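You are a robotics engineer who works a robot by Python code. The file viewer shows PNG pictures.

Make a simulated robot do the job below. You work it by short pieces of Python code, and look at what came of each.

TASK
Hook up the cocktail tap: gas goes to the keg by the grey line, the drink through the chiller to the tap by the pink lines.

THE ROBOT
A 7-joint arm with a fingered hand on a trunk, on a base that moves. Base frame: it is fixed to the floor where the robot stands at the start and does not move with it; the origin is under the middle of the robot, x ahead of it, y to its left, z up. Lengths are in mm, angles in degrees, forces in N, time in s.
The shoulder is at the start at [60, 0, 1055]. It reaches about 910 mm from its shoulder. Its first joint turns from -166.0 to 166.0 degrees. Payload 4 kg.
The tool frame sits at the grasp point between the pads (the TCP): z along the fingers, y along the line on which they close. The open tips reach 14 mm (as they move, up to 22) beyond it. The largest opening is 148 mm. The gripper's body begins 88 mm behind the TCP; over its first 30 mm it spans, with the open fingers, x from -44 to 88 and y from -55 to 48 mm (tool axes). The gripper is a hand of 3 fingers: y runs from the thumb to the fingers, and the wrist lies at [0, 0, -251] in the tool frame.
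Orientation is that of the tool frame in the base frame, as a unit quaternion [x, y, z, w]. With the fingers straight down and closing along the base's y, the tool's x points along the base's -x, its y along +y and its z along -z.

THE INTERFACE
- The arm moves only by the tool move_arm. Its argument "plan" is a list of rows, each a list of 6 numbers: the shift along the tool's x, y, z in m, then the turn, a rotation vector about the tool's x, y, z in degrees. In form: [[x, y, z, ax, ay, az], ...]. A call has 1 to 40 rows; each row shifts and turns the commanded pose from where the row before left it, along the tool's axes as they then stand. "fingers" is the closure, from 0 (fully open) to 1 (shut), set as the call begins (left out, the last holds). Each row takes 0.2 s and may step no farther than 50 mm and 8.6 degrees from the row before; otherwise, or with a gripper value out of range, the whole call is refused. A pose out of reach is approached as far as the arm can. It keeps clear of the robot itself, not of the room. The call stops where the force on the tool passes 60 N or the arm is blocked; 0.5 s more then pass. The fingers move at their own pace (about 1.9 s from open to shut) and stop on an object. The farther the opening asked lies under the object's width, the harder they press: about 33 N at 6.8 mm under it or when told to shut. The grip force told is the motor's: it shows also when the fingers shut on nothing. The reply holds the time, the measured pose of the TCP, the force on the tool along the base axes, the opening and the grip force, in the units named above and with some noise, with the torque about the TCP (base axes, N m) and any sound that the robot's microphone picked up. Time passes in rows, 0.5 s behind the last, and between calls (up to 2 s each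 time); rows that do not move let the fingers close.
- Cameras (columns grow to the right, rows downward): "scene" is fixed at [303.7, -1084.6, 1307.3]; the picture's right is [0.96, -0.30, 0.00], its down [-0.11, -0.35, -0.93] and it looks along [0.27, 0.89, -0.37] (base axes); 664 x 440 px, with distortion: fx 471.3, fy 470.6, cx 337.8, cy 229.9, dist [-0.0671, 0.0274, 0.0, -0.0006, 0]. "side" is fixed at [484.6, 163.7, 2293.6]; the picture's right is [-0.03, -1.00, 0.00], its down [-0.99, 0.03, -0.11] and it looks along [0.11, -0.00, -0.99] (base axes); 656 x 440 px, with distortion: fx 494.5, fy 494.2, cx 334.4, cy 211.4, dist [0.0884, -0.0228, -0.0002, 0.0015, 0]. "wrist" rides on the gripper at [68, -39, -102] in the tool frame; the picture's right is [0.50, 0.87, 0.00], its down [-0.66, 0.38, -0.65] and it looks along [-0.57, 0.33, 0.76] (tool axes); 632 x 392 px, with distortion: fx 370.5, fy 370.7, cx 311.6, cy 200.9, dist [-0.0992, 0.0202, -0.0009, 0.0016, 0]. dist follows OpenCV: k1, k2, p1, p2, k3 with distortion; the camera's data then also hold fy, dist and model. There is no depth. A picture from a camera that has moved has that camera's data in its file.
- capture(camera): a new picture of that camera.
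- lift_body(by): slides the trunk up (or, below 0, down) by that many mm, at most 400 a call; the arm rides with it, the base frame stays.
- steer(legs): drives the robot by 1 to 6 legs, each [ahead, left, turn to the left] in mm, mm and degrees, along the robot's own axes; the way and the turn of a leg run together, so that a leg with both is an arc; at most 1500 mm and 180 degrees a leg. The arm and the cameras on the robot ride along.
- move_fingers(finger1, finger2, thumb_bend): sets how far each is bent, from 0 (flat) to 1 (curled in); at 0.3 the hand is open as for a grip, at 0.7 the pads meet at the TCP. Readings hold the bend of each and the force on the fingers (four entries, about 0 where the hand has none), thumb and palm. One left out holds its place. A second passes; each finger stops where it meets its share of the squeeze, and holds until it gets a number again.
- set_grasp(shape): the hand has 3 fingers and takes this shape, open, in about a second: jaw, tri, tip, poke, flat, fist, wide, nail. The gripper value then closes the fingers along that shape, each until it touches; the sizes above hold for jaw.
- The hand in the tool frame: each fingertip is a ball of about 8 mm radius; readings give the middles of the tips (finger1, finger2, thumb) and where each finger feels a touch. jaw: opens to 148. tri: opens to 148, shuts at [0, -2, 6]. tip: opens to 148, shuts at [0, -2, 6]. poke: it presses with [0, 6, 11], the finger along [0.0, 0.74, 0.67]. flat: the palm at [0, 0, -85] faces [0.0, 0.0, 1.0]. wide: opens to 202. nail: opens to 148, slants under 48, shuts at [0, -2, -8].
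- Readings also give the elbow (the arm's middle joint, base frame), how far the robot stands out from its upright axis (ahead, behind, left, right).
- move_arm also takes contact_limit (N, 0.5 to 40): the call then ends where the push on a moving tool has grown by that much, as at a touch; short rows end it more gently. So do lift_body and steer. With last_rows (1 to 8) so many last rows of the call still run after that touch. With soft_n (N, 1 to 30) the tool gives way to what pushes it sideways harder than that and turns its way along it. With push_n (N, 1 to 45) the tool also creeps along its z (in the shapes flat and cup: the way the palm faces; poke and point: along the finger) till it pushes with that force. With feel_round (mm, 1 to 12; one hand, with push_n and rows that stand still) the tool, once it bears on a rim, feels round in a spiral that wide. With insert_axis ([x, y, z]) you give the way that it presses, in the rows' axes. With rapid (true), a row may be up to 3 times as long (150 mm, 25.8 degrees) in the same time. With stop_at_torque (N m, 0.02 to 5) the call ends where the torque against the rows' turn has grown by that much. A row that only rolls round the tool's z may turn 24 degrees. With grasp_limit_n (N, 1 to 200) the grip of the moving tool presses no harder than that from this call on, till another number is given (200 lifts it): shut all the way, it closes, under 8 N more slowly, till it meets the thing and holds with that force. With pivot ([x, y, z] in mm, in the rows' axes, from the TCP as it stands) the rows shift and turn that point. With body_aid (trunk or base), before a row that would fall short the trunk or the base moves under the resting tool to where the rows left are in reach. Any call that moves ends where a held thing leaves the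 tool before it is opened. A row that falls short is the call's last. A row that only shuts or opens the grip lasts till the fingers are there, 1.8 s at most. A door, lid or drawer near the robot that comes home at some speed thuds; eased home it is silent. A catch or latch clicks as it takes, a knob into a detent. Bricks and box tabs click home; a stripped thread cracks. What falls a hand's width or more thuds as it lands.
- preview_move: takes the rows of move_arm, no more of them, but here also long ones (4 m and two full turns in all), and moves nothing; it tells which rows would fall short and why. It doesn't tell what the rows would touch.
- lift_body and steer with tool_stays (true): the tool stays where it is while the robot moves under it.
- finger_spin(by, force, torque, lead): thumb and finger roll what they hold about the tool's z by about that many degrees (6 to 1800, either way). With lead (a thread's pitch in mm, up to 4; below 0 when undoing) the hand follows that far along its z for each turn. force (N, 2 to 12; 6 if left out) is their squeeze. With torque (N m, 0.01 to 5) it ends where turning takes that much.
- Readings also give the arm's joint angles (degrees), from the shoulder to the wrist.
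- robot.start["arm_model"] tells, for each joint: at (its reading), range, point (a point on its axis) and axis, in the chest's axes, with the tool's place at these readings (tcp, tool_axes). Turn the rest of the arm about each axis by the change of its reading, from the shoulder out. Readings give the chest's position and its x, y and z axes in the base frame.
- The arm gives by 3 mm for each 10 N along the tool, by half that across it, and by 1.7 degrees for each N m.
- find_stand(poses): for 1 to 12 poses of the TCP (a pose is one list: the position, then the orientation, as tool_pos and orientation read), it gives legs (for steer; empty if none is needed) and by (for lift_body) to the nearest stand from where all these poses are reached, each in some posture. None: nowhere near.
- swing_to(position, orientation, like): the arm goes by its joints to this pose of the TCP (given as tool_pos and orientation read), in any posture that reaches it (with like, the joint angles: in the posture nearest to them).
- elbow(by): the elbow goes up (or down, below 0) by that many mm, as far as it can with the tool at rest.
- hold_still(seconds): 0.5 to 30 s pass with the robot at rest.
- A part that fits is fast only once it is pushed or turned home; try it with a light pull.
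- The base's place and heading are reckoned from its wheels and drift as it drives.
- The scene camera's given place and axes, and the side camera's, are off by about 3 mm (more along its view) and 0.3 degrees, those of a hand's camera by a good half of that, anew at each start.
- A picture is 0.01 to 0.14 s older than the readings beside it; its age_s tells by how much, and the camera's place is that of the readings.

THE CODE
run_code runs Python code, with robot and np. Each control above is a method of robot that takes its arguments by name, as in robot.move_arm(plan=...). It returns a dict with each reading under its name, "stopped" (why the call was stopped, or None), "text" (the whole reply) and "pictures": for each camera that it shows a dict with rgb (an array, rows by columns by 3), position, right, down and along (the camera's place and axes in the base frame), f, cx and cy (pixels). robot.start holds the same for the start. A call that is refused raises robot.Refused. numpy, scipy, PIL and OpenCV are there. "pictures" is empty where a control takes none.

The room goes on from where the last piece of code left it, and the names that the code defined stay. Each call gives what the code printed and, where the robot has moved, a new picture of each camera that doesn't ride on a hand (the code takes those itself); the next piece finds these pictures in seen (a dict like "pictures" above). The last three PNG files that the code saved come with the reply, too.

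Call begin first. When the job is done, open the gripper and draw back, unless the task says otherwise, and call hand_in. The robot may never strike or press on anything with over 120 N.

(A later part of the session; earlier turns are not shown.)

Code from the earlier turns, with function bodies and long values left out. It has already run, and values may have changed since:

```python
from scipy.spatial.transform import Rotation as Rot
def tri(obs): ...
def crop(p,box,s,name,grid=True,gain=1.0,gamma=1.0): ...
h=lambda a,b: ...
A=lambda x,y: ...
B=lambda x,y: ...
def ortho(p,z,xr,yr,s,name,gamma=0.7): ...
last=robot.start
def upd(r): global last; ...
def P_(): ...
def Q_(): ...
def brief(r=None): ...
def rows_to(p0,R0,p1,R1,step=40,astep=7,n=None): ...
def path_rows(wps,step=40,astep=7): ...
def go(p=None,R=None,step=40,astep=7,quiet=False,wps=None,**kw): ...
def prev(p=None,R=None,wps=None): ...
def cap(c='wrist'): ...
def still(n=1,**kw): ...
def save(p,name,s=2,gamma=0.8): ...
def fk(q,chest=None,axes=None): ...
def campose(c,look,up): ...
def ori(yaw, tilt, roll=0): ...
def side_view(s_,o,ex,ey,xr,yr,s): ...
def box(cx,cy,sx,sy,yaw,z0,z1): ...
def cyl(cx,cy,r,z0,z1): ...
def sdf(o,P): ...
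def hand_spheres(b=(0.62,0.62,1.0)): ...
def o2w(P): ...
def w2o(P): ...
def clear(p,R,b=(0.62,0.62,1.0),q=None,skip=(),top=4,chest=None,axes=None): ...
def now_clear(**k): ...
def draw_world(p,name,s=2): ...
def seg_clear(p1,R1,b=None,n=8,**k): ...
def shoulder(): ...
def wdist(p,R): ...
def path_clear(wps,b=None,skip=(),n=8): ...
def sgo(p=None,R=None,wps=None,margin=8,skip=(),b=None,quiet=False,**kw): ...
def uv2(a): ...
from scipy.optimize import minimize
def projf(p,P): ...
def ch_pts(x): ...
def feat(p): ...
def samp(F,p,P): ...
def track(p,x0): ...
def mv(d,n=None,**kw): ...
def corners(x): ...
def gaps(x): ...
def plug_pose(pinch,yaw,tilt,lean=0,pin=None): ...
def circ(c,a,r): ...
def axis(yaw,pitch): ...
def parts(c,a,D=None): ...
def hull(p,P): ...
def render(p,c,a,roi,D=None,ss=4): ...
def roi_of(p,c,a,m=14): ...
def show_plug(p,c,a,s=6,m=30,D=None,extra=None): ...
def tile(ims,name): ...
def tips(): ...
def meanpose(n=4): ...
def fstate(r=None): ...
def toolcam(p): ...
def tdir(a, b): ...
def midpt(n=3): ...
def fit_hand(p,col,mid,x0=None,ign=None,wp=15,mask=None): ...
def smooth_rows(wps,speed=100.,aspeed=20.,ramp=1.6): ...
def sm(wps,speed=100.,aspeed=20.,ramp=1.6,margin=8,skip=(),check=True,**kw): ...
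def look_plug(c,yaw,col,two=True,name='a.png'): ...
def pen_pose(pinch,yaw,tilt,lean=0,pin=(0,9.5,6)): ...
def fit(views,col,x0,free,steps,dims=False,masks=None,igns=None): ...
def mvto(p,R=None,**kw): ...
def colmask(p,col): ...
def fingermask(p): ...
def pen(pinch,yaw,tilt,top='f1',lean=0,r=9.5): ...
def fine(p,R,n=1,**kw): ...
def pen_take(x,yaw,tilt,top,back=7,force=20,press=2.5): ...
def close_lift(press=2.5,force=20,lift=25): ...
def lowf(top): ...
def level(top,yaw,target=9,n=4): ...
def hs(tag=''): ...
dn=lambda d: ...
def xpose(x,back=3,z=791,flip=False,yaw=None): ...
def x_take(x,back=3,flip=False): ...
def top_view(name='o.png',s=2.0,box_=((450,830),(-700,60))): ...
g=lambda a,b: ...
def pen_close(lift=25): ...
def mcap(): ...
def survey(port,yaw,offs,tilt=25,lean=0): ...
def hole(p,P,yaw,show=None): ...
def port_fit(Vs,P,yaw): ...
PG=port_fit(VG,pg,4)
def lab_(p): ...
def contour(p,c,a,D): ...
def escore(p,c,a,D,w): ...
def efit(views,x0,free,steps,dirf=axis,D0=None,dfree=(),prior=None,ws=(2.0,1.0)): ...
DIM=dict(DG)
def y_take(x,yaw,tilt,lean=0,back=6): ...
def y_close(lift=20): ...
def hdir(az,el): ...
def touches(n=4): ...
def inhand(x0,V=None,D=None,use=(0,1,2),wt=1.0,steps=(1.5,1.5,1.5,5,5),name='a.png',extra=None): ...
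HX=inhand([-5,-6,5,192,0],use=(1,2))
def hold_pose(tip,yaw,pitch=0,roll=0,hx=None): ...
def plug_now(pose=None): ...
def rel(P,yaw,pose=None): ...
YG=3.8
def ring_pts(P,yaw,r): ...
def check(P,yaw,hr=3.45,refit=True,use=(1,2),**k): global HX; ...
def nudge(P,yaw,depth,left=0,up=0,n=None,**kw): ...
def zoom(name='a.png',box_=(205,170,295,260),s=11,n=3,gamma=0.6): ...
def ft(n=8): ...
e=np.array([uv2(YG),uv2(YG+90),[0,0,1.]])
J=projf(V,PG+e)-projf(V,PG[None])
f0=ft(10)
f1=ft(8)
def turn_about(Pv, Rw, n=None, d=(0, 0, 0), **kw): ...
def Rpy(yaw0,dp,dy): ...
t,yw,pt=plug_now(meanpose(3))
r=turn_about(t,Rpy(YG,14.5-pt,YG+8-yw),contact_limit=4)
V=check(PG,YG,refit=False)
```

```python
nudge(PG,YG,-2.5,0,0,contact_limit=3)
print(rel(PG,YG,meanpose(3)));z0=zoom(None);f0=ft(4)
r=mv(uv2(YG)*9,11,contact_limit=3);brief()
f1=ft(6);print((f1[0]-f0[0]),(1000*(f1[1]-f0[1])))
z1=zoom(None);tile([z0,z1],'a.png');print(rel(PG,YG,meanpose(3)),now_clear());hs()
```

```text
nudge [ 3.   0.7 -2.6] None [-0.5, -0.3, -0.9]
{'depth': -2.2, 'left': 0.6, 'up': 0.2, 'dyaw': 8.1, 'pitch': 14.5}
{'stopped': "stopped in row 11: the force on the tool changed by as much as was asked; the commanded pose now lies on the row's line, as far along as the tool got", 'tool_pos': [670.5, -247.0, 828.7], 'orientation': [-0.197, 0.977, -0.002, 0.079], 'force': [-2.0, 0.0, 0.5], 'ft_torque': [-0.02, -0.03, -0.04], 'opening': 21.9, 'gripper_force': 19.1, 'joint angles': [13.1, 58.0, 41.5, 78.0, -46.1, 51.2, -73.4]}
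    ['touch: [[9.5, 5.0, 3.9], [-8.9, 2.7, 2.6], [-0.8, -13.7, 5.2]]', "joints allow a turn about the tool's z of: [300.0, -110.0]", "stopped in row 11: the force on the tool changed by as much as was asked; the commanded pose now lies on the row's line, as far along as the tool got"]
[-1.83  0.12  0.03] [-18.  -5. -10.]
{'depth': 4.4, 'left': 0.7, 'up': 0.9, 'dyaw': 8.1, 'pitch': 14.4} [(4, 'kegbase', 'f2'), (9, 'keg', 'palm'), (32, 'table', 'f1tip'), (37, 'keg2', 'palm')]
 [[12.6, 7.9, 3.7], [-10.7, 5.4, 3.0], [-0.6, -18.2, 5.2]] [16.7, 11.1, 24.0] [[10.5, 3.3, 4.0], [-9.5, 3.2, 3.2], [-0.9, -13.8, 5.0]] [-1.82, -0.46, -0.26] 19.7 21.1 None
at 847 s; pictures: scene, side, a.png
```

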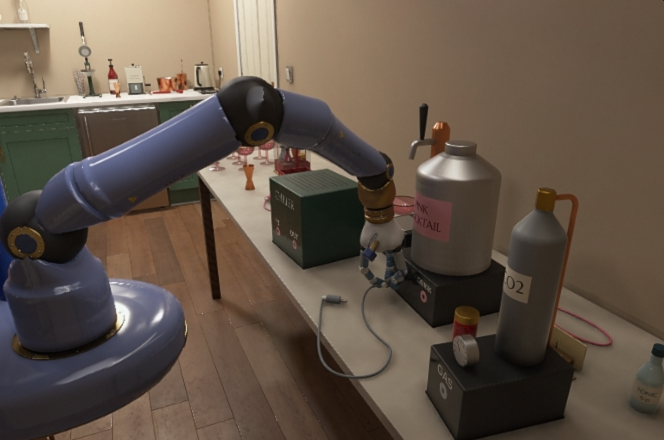

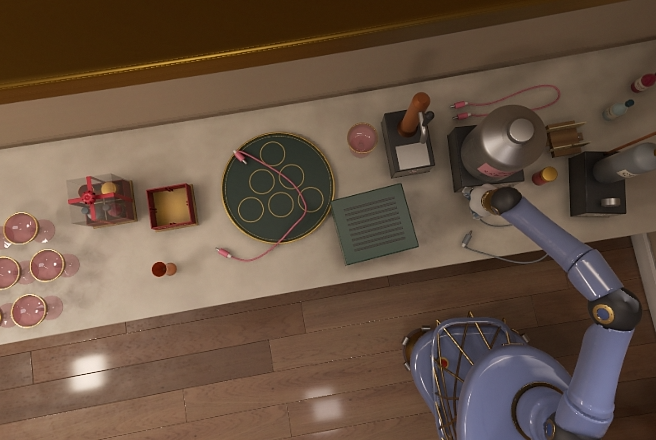

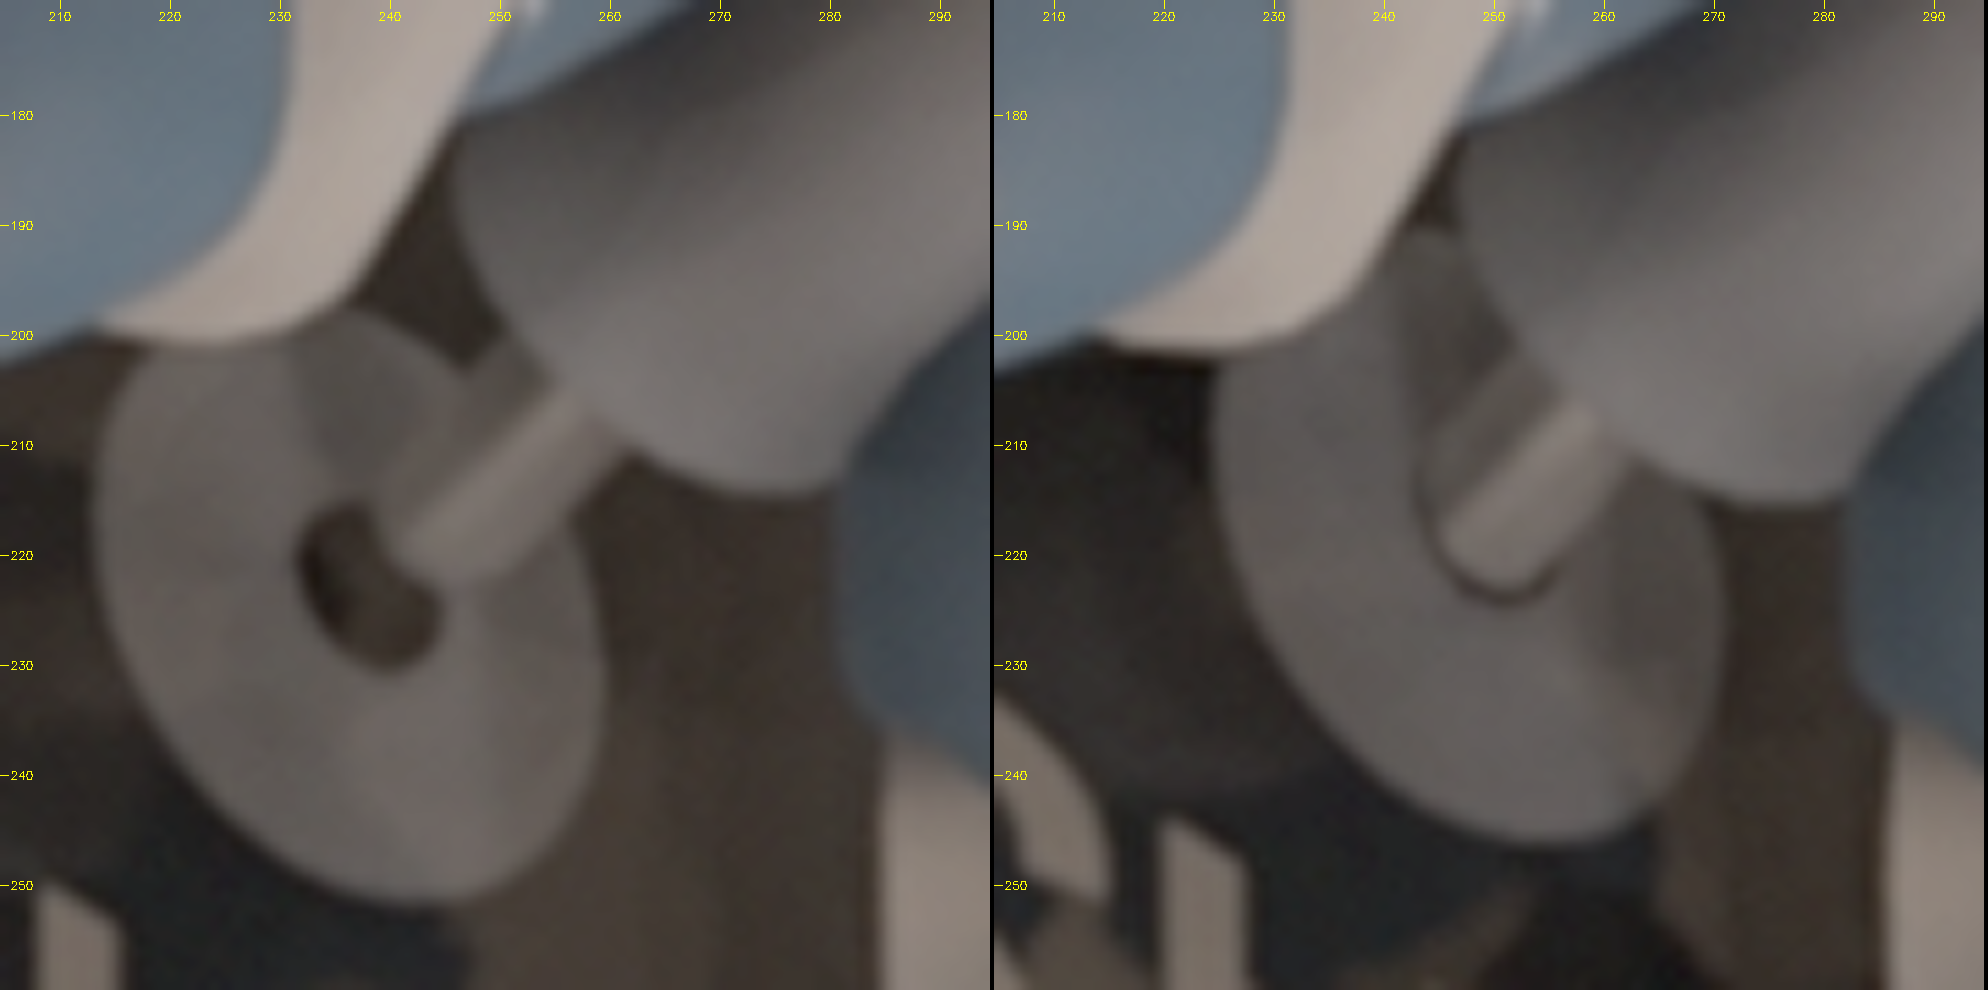

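```python
still(3,fingers=1.0,grasp_limit_n=9);hs()
for i in range(3):
    r=mv(uv2(YG)*0.8+uv2(YG+90)*0.5+[0,0,3],4);f1=ft(3);print(r['stopped'],P_(),(f1[0]-f0[0]),(1000*(f1[1]-f0[1])));hs()
    if np.linalg.norm(f1[0])>12: break
V=check(PG,YG,refit=True);print(now_clear())
```

```text
[[12.6, 7.9, 3.7], [-11.0, 6.0, 2.9], [-0.3, -19.0, 6.1]] [8.7, 5.0, 12.6] [[10.8, 2.3, 4.2], [-9.8, 3.4, 4.3], [-1.1, -12.9, 5.1]] [-1.9, -0.15, 0.41] 6.5 22.0 None
None [ 671.4 -247.6  830.8] [-2.3  -1.08 -1.09] [-30.   2.  10.]
 [[13.5, 7.7, 4.0], [-12.7, 6.8, 3.9], [-0.7, -18.0, 6.3]] [6.7, 4.7, 10.8] [[12.5, 3.6, 3.9], [-11.0, 3.4, 4.8], [-1.4, -13.0, 5.5]] [-2.37, -1.21, -1.63] 9.1 21.6 None
None [ 671.9 -249.1  832.5] [-4.4  -1.68 -2.45] [-67.  48.  -3.]
 [[13.5, 7.7, 4.0], [-12.7, 6.8, 3.9], [-0.6, -19.0, 6.7]] [7.6, 4.7, 11.3] [[12.1, 4.1, 4.7], [-11.4, 2.9, 4.4], [-1.3, -12.8, 6.2]] [-5.0, -2.2, -2.01] 8.6 21.3 None
None [ 672.1 -248.4  835.5] [-3.8  -2.31 -2.52] [-27.  92. -80.]
 [[13.5, 7.7, 4.0], [-12.5, 6.1, 4.6], [-0.6, -19.0, 6.7]] [7.7, 4.0, 11.1] [[11.9, 3.9, 4.8], [-11.7, 1.8, 8.9], [-0.9, -13.4, 6.7]] [-4.07, -2.35, -2.13] 9.2 21.2 None
in hand [ -8.08  -6.33   8.7  194.41  -2.46] score 102.1 tip [-36.15 -13.54   7.45] touch s,r [(-21.7, 6.3), (1.7, 9.4), (-4.8, 8.5)]
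{'depth': 7.3, 'left': -2.7, 'up': 4.2, 'dyaw': 4.6, 'pitch': 11.3}
[(2, 'kegbase', 'f2'), (6, 'keg', 'palm'), (34, 'keg2', 'palm'), (38, 'table', 'f1tip')]
at 857 s; pictures: scene, side, a.png
```

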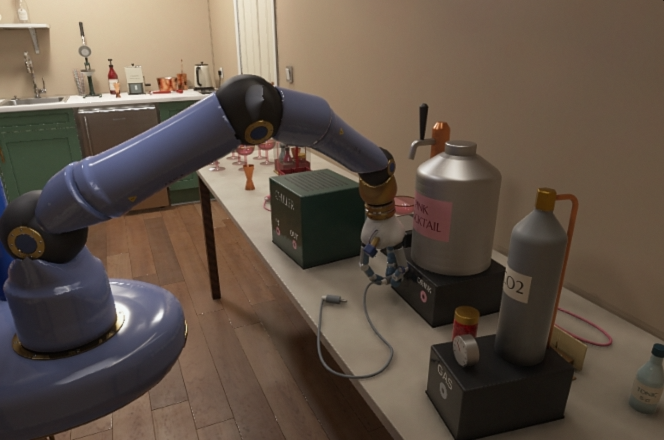

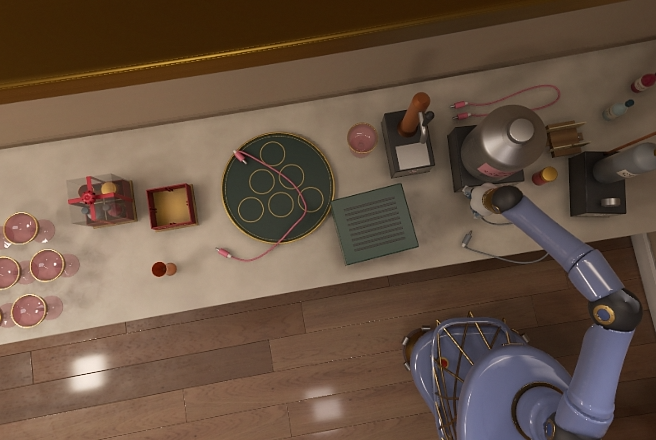

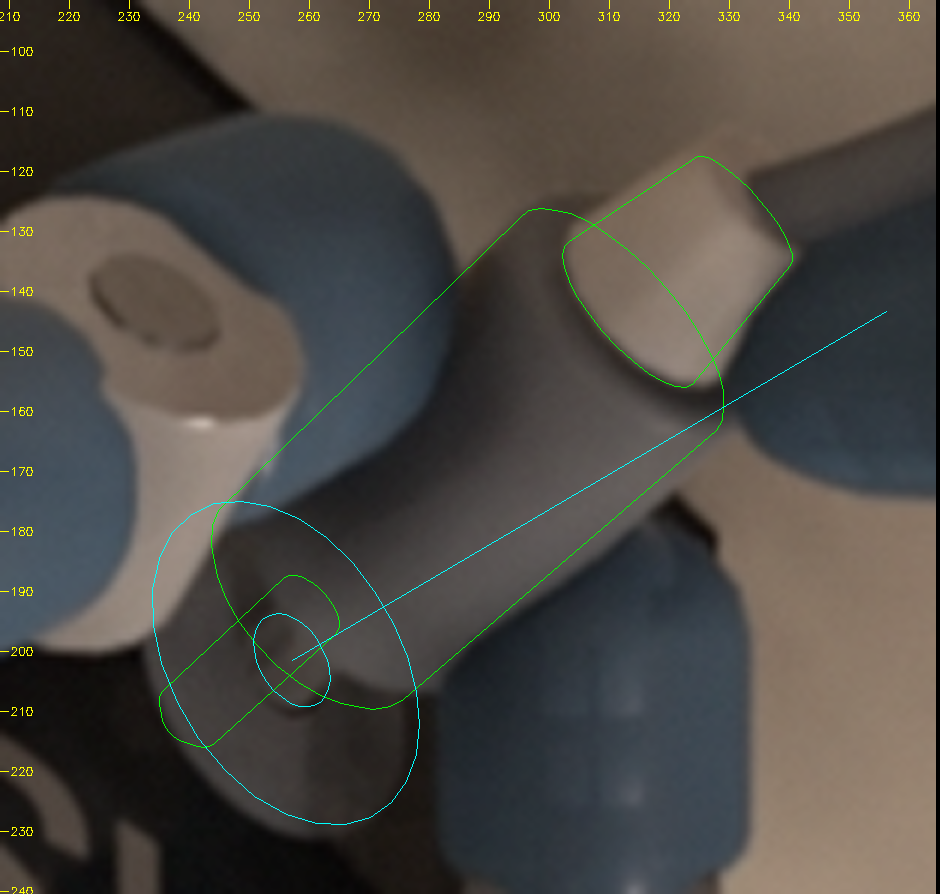

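```python
def infit(P,yaw,x0=(5,3,5),name='a.png',V=None,hr=3.45):
    # plug with its axis through the hole: x=(depth,dyaw,pitch, left, up, fwd offsets of hole)
    global HX
    V=V or mcap();p,R=V['tool_pos'],V['tool_R'];T,_=touches(3)
    V.pop('lab',None);V.pop('fm',None)
    def un(x):
        a=Rot.from_euler('ZY',[yaw+x[1],-x[2]],degrees=True).apply([1,0,0]);H=P+uv2(yaw+90)*x[3]+[0,0,x[4]]+uv2(yaw)*x[5]
        return H+a*(x[0]-15-DIM['pl']),a
    D=dict(DIM)
    def cost(x,w):
        c,a=un(x);D['pl']=max(DIM['pl']-x[0],0.5)
        pr=2*np.sum(np.square(x[3:6]))
        for k in (1,2):
            if T[k] is not None:
                d=p+R.apply(T[k])-c;pr+=0.7*(np.linalg.norm(d-a*(d@a))-(D['R']-0.3))**2
        return -escore(V,c,a,D,w)+pr
    y=np.r_[x0,0,0,0].astype(float);st=np.array([2,4,4,.7,.7,.7])
    for it,w in enumerate((2.,1.)):
        best=None
        for k in range(4):
            ys=y+(np.random.randn(6)*st*0.6/(1+it) if k else 0)
            res=minimize(cost,ys,args=(w,),method='Nelder-Mead',options=dict(initial_simplex=ys+np.vstack([0*y,np.diag(st/(1+2*it))]),xatol=0.03,fatol=0.03,maxfev=600))
            if best is None or res.fun<best.fun: best=res
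        y=best.x
    c,a=un(y);ct=R.inv().apply(c-p);at=R.inv().apply(a)
    HX=np.r_[ct,np.degrees(np.arctan2(at[1],at[0]))%360,np.degrees(np.arcsin(at[2]))]
    print('depth,dyaw,pitch,off',y,'score',round(-best.fun,1),'HX',HX)
    D['pl']=max(DIM['pl']-y[0],0.5)
    ex=[ring_pts(P,yaw,hr),ring_pts(P,yaw,12),np.array([P,P-uv2(yaw)*50])]
    r=roi_of(V,c,a,30)
    tile([show_plug(V,c,a,5,30,D=D,extra=ex),crop(V,r,5,None,gamma=0.6)],name);return y
y=infit(PG,YG)
```

```text
depth,dyaw,pitch,off [ 4.6  11.2   2.37 -0.2   0.11  0.08] score 104.8 HX [ -5.58  -5.41   7.58 187.75   6.35]
at 858 s; pictures: scene, side, a.png
```

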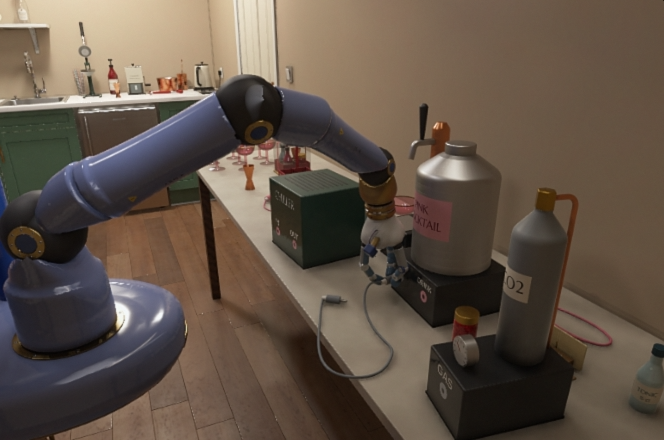

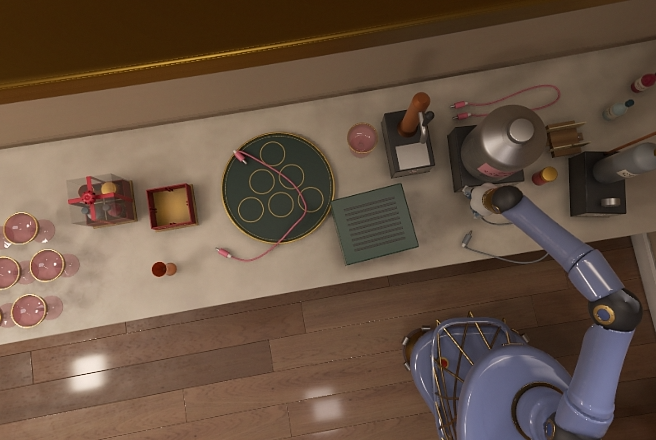

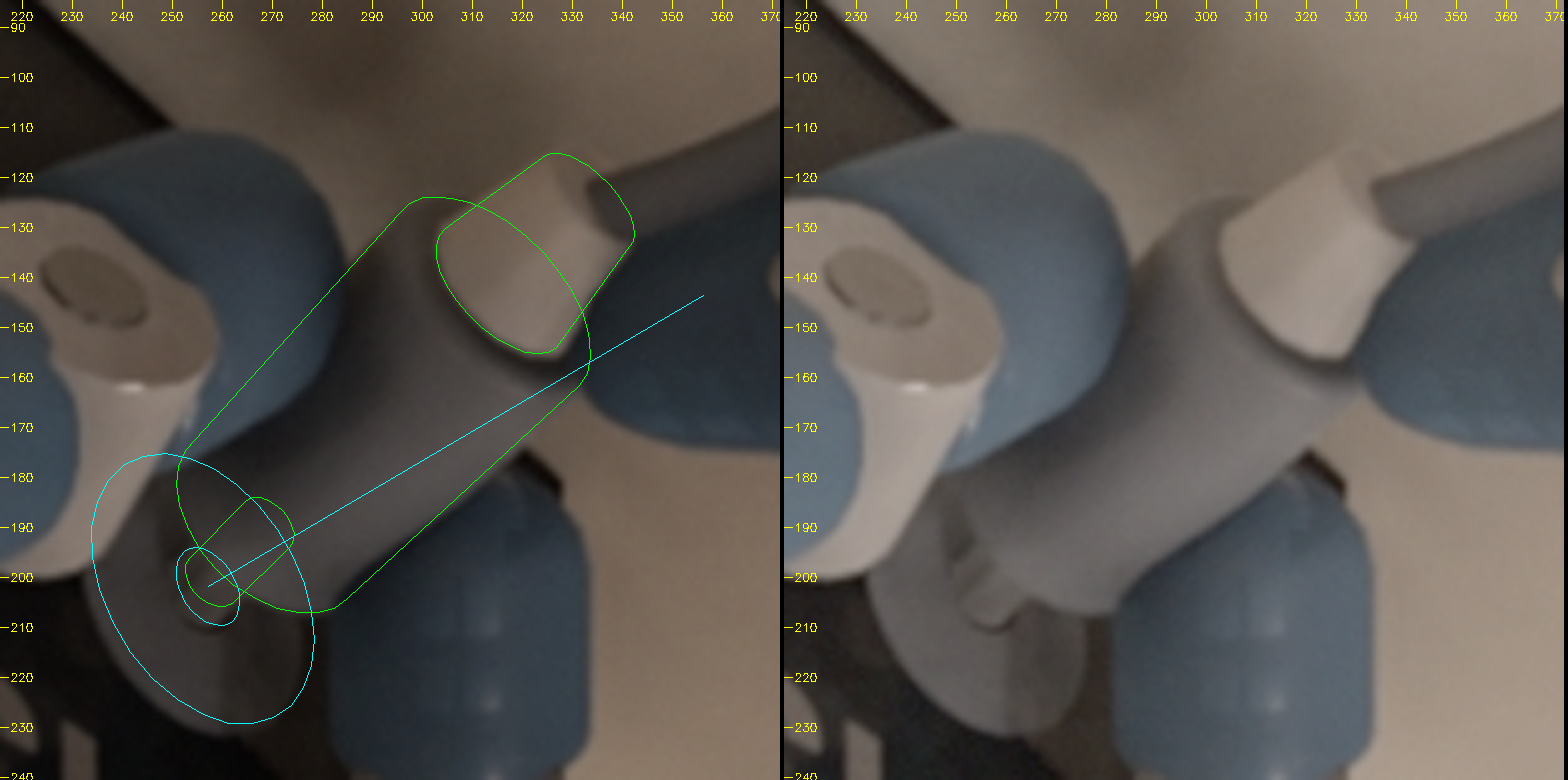

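```python
b=last['bend']
print(now_clear(),Q_().as_euler('ZYX',degrees=True))
for az in (188,195):
  for el in (6,12,18,24,30,36):
    a0=hdir(*HX[3:5]);gp=HX[:3]-a0*5;hx=np.r_[gp+hdir(az,el)*5,az,el]
    out=[]
    for dep in (5,10,14):
        p,R=hold_pose(PG+uv2(YG)*dep,YG,0,0,hx);out.append(clear(p,R,b,top=1)[0])
    print(az,el,out)
```

```text
[(2, 'kegbase', 'f2'), (7, 'keg', 'palm'), (35, 'keg2', 'palm'), (38, 'table', 'f1tip')] [-157.04    8.59 -177.9 ]
188 6 [(-5, 'kegbase', 'f2'), (-8, 'kegbase', 'f2'), (-10, 'kegbase', 'f2')]
188 12 [(0, 'kegbase', 'f2'), (-4, 'kegbase', 'f2'), (-7, 'kegbase', 'f2')]
188 18 [(5, 'kegbase', 'f2'), (0, 'kegbase', 'f2'), (-3, 'kegbase', 'f2')]
188 24 [(10, 'kegbase', 'f2'), (5, 'kegbase', 'f2'), (1, 'kegbase', 'f2')]
188 30 [(13, 'kegbase', 'f2tip'), (8, 'kegbase', 'f2tip'), (4, 'kegbase', 'f2tip')]
188 36 [(14, 'kegbase', 'f2tip'), (9, 'kegbase', 'f2tip'), (5, 'kegbase', 'f2tip')]
195 6 [(-2, 'kegbase', 'f2'), (-7, 'kegbase', 'f2'), (-8, 'kegbase', 'f2')]
195 12 [(3, 'kegbase', 'f2'), (-2, 'kegbase', 'f2'), (-5, 'kegbase', 'f2')]
195 18 [(8, 'kegbase', 'f2'), (3, 'kegbase', 'f2'), (-1, 'kegbase', 'f2')]
195 24 [(12, 'kegbase', 'f2'), (7, 'kegbase', 'f2'), (3, 'kegbase', 'f2')]
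195 30 [(15, 'kegbase', 'f2tip'), (10, 'kegbase', 'f2tip'), (6, 'kegbase', 'f2tip')]
195 36 [(15, 'kegbase', 'f2tip'), (10, 'kegbase', 'f2tip'), (6, 'kegbase', 'f2tip')]
at 858 s; pictures: none, as the robot has not moved
```

```python
def gp(): 
    p,R=meanpose(2);return p+R.apply(HX[:3]-hdir(*HX[3:5])*4)
def rep(tag=''):
    f1=ft(3);print(tag,last['stopped'],P_(),'F',(f1[0]-f0[0]),'T',(1000*(f1[1]-f0[1])));hs();return f1[0]-f0[0]
r=turn_about(gp(),Rpy(YG+10,9,0),n=8,contact_limit=10);print(r['stopped']);rep('lean')
r=turn_about(PG+uv2(YG)*2,Rpy(YG,0,-6),n=6,contact_limit=10);print(r['stopped']);rep('yaw')
y=infit(PG,YG,(5,5,2));print(now_clear())
```

```text
None
lean None [ 671.2 -246.3  835.6] F [-4.17 -0.55 -1.62] T [-17.  82. -17.]
 [[12.5, 10.5, 2.9], [-9.5, 8.8, 2.7], [-0.6, -18.2, 6.3]] [7.7, 4.1, 7.9] [[9.4, 6.0, 3.2], [-8.0, 3.5, 9.7], [-0.8, -13.2, 5.9]] [-4.82, -1.27, -2.0] 9.0 22.2 None
None
yaw None [ 671.8 -242.3  839.3] F [-3.   -0.28 -1.05] T [-20.  58.   3.]
 [[12.5, 10.5, 2.9], [-7.6, 9.2, 2.7], [-0.6, -18.2, 6.3]] [6.9, 3.9, 7.9] [[9.3, 6.0, 3.8], [-8.3, 4.3, 10.0], [-1.1, -12.7, 5.9]] [-2.88, 0.08, -1.26] 8.6 22.2 None
depth,dyaw,pitch,off [ 4.75  0.35 -3.4   0.5   1.77  0.74] score 95.9 HX [ -4.95  -5.36   8.57 192.76  21.24]
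[(9, 'kegbase', 'f2'), (23, 'keg', 'th'), (41, 'table', 'f1tip'), (51, 'keg2', 'th')]
at 867 s; pictures: scene, side, a.png
```

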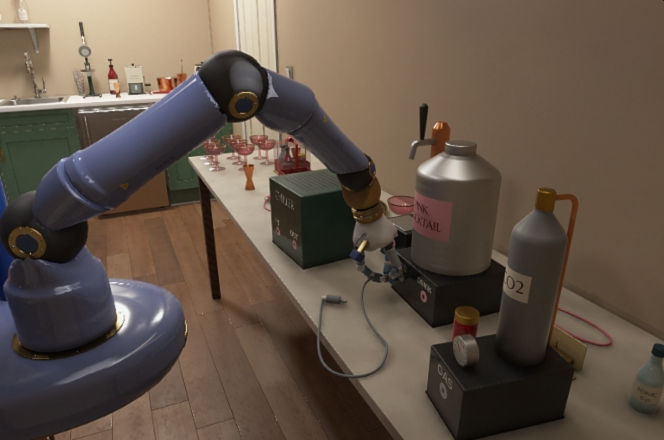

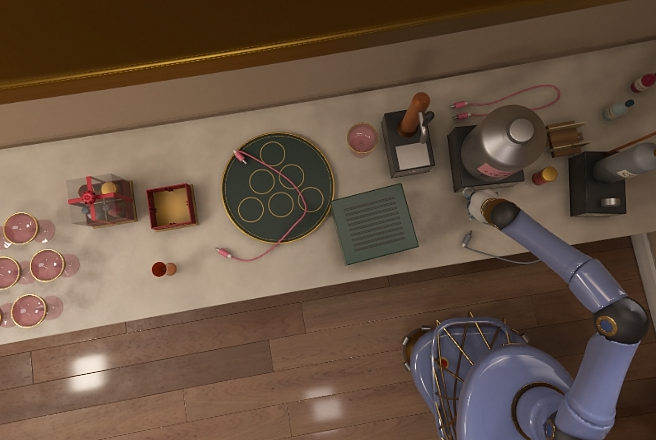

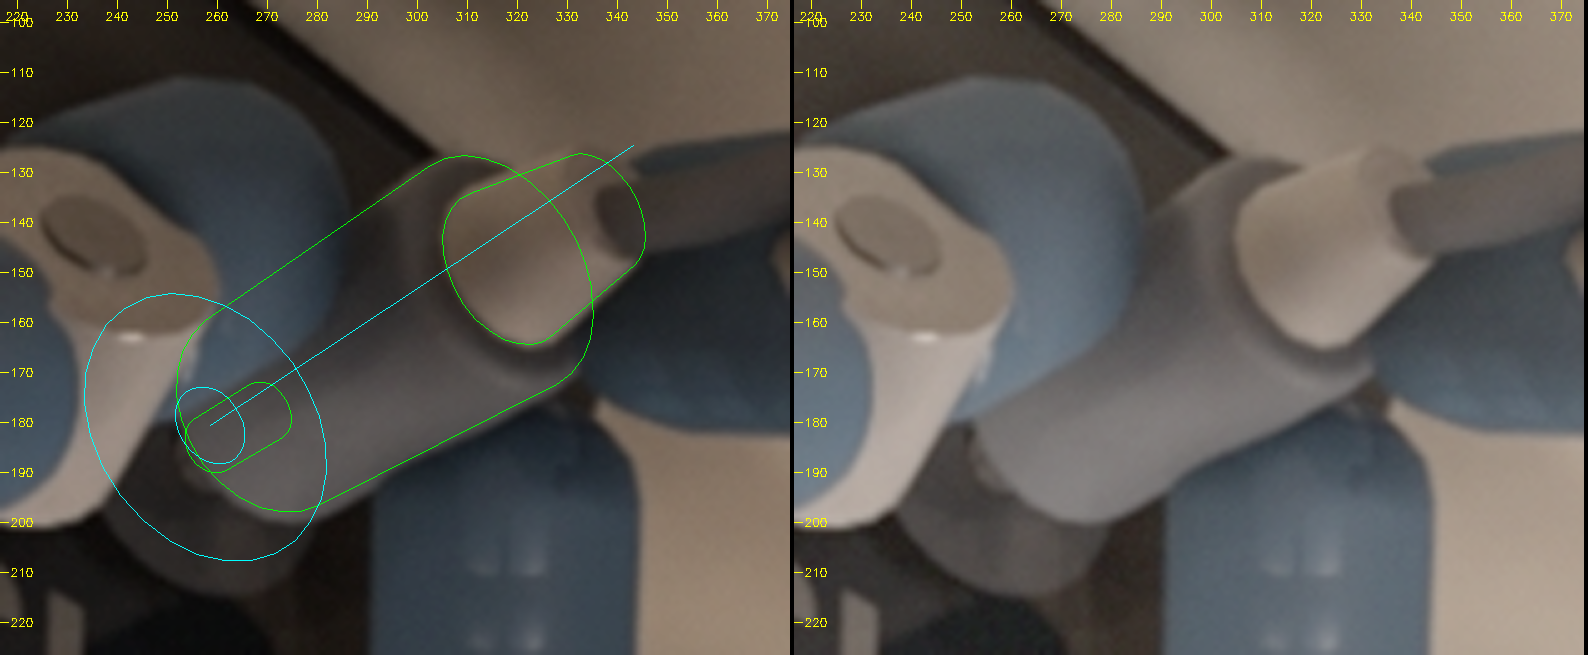

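```python
for i in range(3):
    r=mv(uv2(YG)*2.5+[0,0,-0.3],4,contact_limit=10);print(r['text'].count('sound'),r.get('sound'));F=rep('push')
    if np.linalg.norm(F)>10: break
zoom(box_=(210,100,380,240),s=6);print(now_clear())
```

```text
0 None
push None [ 674.3 -242.2  837.3] F [-3.83  0.02 -0.72] T [ 10.  52. -23.]
 [[12.5, 10.5, 2.9], [-7.6, 9.2, 2.7], [-0.6, -18.2, 6.3]] [6.8, 4.2, 8.5] [[8.6, 6.0, 3.8], [-8.3, 3.7, 9.6], [-0.7, -13.1, 6.4]] [-3.8, -1.19, -1.07] 8.6 21.8 None
0 None
push None [ 675.5 -242.9  837.7] F [-5.23 -0.98 -0.45] T [-33.  28. -63.]
 [[12.5, 10.5, 2.9], [-7.6, 9.2, 2.7], [-0.6, -18.2, 6.3]] [6.9, 4.1, 8.9] [[9.0, 6.5, 3.5], [-7.3, 4.1, 9.8], [-1.8, -13.1, 6.1]] [-4.88, -1.5, -0.07] 9.0 21.8 None
0 None
push None [ 677.1 -242.5  836.2] F [-7.67 -1.28 -0.09] T [-30.  68. -67.]
 [[12.3, 11.1, 3.7], [-8.5, 9.7, 2.4], [-0.2, -17.6, 5.4]] [7.7, 4.5, 9.4] [[9.9, 6.0, 4.2], [-6.5, 3.6, 10.1], [-1.1, -13.0, 6.1]] [-7.97, -1.26, 0.22] 9.0 22.1 None
[(3, 'kegbase', 'f2'), (18, 'keg', 'th'), (37, 'table', 'f1tip'), (46, 'keg2', 'th')]
at 873 s; pictures: scene, side, a.png
```

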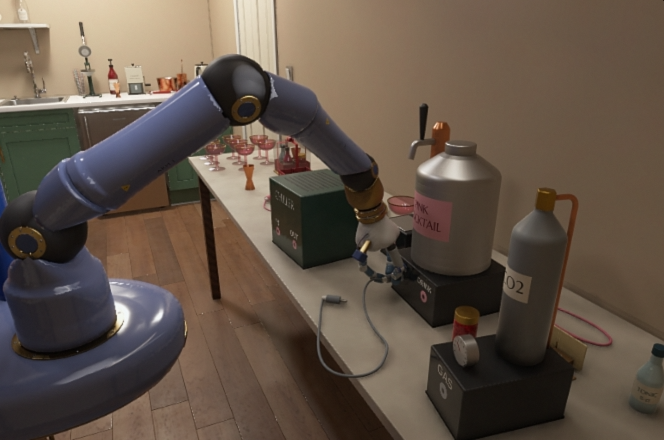

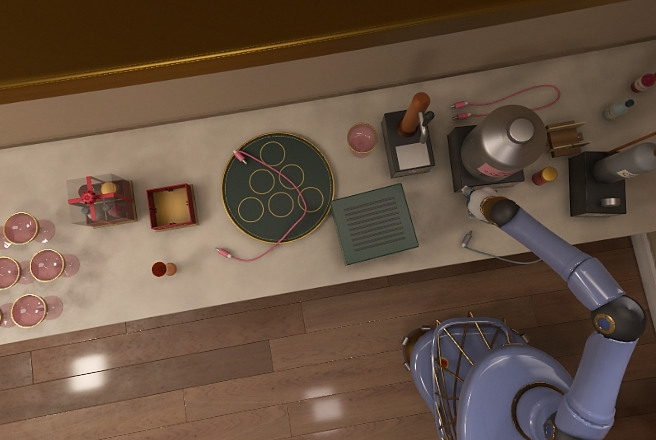

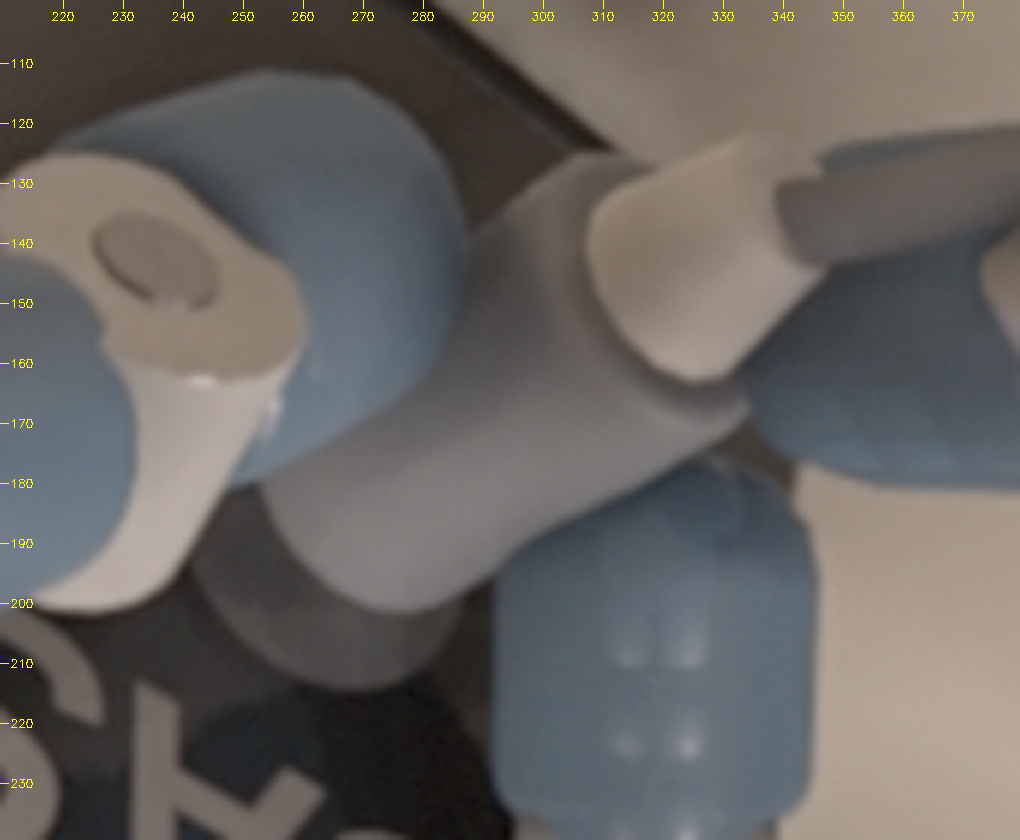

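```python
def snd(r):
    return [l for l in r['text'].split('\n') if any(w in l.lower() for w in ('click','sound','hear','microph','thud'))]
r=still(3,fingers=1.0,grasp_limit_n=16);print(snd(r));rep('grip')
r=turn_about(gp(),Rpy(YG,6,0),n=6,d=uv2(YG+90)*-0.5,contact_limit=10);print(snd(r));rep('lean')
r=still(3,fingers=1.0,grasp_limit_n=24);print(snd(r));rep('grip')
for i in range(2):
    r=mv(uv2(YG)*2.5,4,contact_limit=10);print(snd(r));F=rep('push')
    if np.linalg.norm(F)>18 or snd(r): break
zoom(box_=(210,100,380,240),s=6);print(now_clear())
```

```text
[]
grip None [ 677.1 -242.6  836.1] F [-7.6  -1.45  0.05] T [ -7.  22. -77.]
 [[12.4, 11.0, 2.5], [-5.4, 9.0, 1.7], [-0.6, -16.9, 5.0]] [12.4, 9.3, 16.1] [[9.2, 6.3, 3.5], [-5.2, 3.9, 7.9], [-1.0, -12.5, 5.8]] [-8.28, -1.68, -0.08] 16.3 20.0 None
[]
lean None [ 676.8 -242.5  834.1] F [-9.33 -1.28 -2.19] T [-60. 125. -60.]
 [[11.0, 11.5, 2.9], [-5.4, 9.0, 1.7], [-0.2, -17.0, 5.9]] [15.1, 9.4, 16.0] [[8.2, 6.7, 4.1], [-3.6, 5.4, 8.2], [-0.6, -11.8, 6.7]] [-9.1, -1.44, -1.69] 15.9 19.9 None
[]
grip None [ 676.7 -242.6  834.3] F [-9.93 -1.41 -2.32] T [-20.  78. -50.]
 [[11.0, 11.5, 2.9], [-3.1, 10.0, 1.1], [0.2, -17.3, 5.0]] [21.4, 14.9, 23.6] [[7.4, 7.0, 4.2], [-1.8, 5.7, 7.1], [-0.7, -11.8, 5.8]] [-10.04, -1.31, -1.9] 24.1 19.1 None
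[]
push None [ 677.1 -242.3  835. ] F [-12.3   -0.68  -1.12] T [ -7. 135. -47.]
 [[11.0, 11.5, 2.9], [-3.1, 10.0, 1.1], [-0.2, -15.2, 4.7]] [23.5, 15.1, 23.4] [[7.9, 6.8, 3.5], [-0.6, 6.3, 7.3], [-0.6, -11.7, 6.4]] [-13.01, -1.32, -1.64] 23.9 19.1 None
['heard: snap']
push None [ 681.  -242.2  835.4] F [-11.33  -0.98  -1.75] T [-33. 122. -80.]
 [[11.0, 11.5, 2.9], [-2.3, 10.2, 2.1], [-0.2, -15.2, 4.7]] [23.3, 15.1, 23.4] [[8.2, 7.7, 4.0], [-1.1, 5.6, 7.1], [0.1, -12.4, 6.6]] [-11.85, -1.31, -1.72] 24.2 19.0 None
[(4, 'kegbase', 'f2'), (18, 'keg', 'th'), (36, 'table', 'f1tip'), (46, 'keg2', 'th')]
at 884 s; pictures: scene, side, a.png
```

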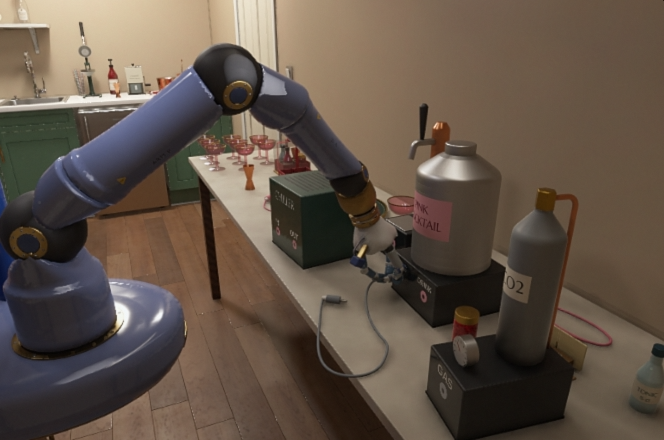

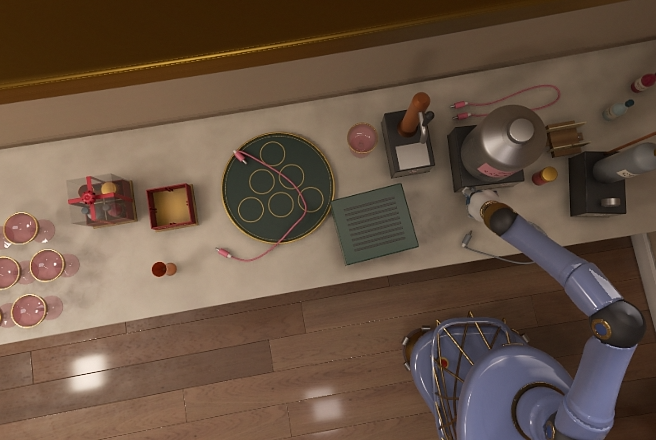

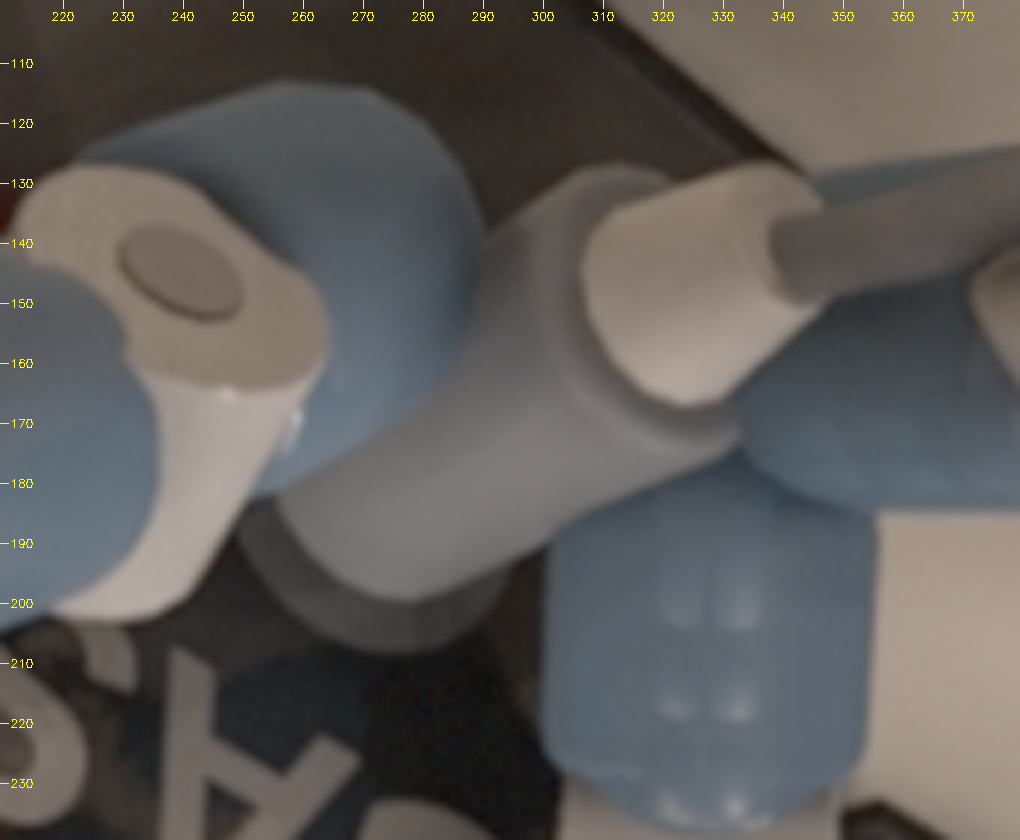

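```python
r=mv(uv2(YG)*2.5,4,contact_limit=7);print(snd(r));F=rep('push')
for i in range(8):
    r=mv(-uv2(YG)*1.8,2);print(snd(r));f1=ft(2);F=f1[0]-f0[0];print(P_(),F)
    if F@uv2(YG)>4: break
zoom(box_=(210,100,380,240),s=6);hs()
```

```text
[]
push None [ 682.9 -242.8  835.1] F [-15.77  -1.75  -2.52] T [-30. 168. -80.]
 [[11.0, 11.5, 2.9], [-2.3, 10.2, 2.1], [-0.2, -15.2, 4.7]] [24.8, 15.8, 24.1] [[8.2, 8.1, 4.4], [-0.8, 5.5, 6.3], [-1.2, -12.0, 6.7]] [-16.2, -1.59, -2.56] 24.2 19.0 None
[]
[ 682.7 -242.8  835.2] [-10.15  -0.53  -2.87]
[]
[ 682.4 -242.9  835.2] [-6.15  0.12 -1.92]
[]
[ 681.2 -242.2  835.6] [-2.15 -0.13 -2.67]
[]
[ 680.8 -242.   835.6] [ 1.35 -0.68 -1.57]
[]
[ 680.7 -242.1  836.3] [ 4.9   0.92 -2.57]
 [[9.2, 10.2, 2.9], [-2.7, 9.8, 2.2], [0.1, -16.9, 5.4]] [19.2, 17.8, 23.4] [[6.1, 7.3, 3.9], [-0.5, 6.1, 6.1], [-0.7, -11.3, 6.2]] [4.25, 0.22, -2.33] 24.4 18.7 None
at 891 s; pictures: scene, side, a.png
```

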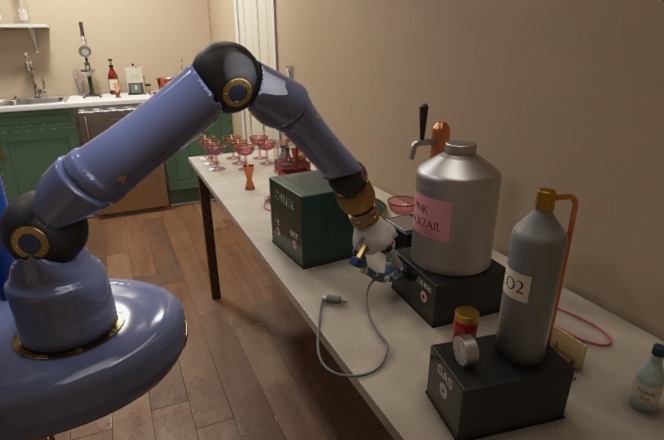

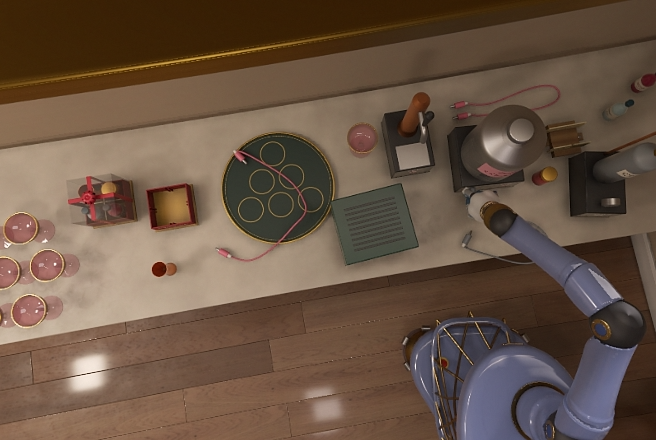

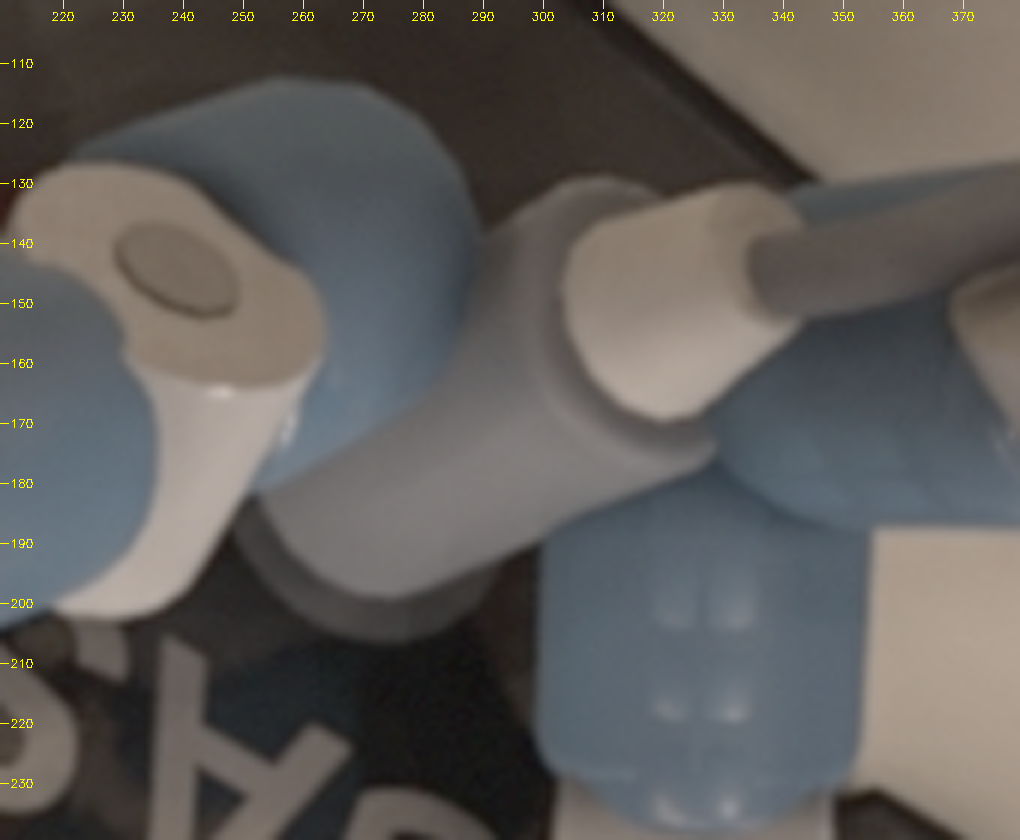

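```python
mv(uv2(YG)*2.2,2)
r=still(4,fingers=1.0,grasp_limit_n=2);rep('slack')
r=mv(-uv2(YG)*4,4,fingers=0.84,contact_limit=6);print(snd(r));rep('back')
r=mv(-uv2(YG)*6,4,fingers=0.78,contact_limit=6);print(snd(r));rep('back')
zoom(box_=(190,80,400,260),s=5);print(now_clear())
```

```text
slack None [ 680.5 -242.1  838.2] F [-2.27 -0.11  2.08] T [ 3. -2.  0.]
 [[12.4, 10.3, 5.4], [-10.8, 8.8, 4.2], [-0.4, -17.9, 7.5]] [3.2, 2.8, 4.7] [[9.8, 5.2, 6.3], [-6.3, 3.5, 6.5], [-0.4, -11.5, 7.7]] [-2.5, 0.03, 1.9] 2.2 15.6 None
[]
back None [ 676.4 -243.5  836.1] F [-4.33 -1.61 -1.89] T [-23. -22.  10.]
 [[17.2, 10.2, 5.6], [-16.1, 10.2, 6.0], [0.4, -20.4, 6.3]] [0.0, 5.4, 0.0] [None, [-39.3, 16.1, -5.0], None] [-4.88, -1.69, -2.01] 0.1 24.9 None
[]
back None [ 671.4 -242.9  836.7] F [-0.53 -0.01 -0.05] T [  0. -12.  13.]
 [[21.1, 11.8, 5.5], [-20.3, 12.7, 6.0], [-0.6, -24.0, 5.7]] [0.0, 0.1, 0.0] None [0.11, 0.07, 0.04] 0.1 33.6 None
[(5, 'kegbase', 'f2'), (26, 'keg', 'th'), (33, 'table', 'f1tip'), (53, 'keg2', 'th')]
at 902 s; pictures: scene, side, a.png
```

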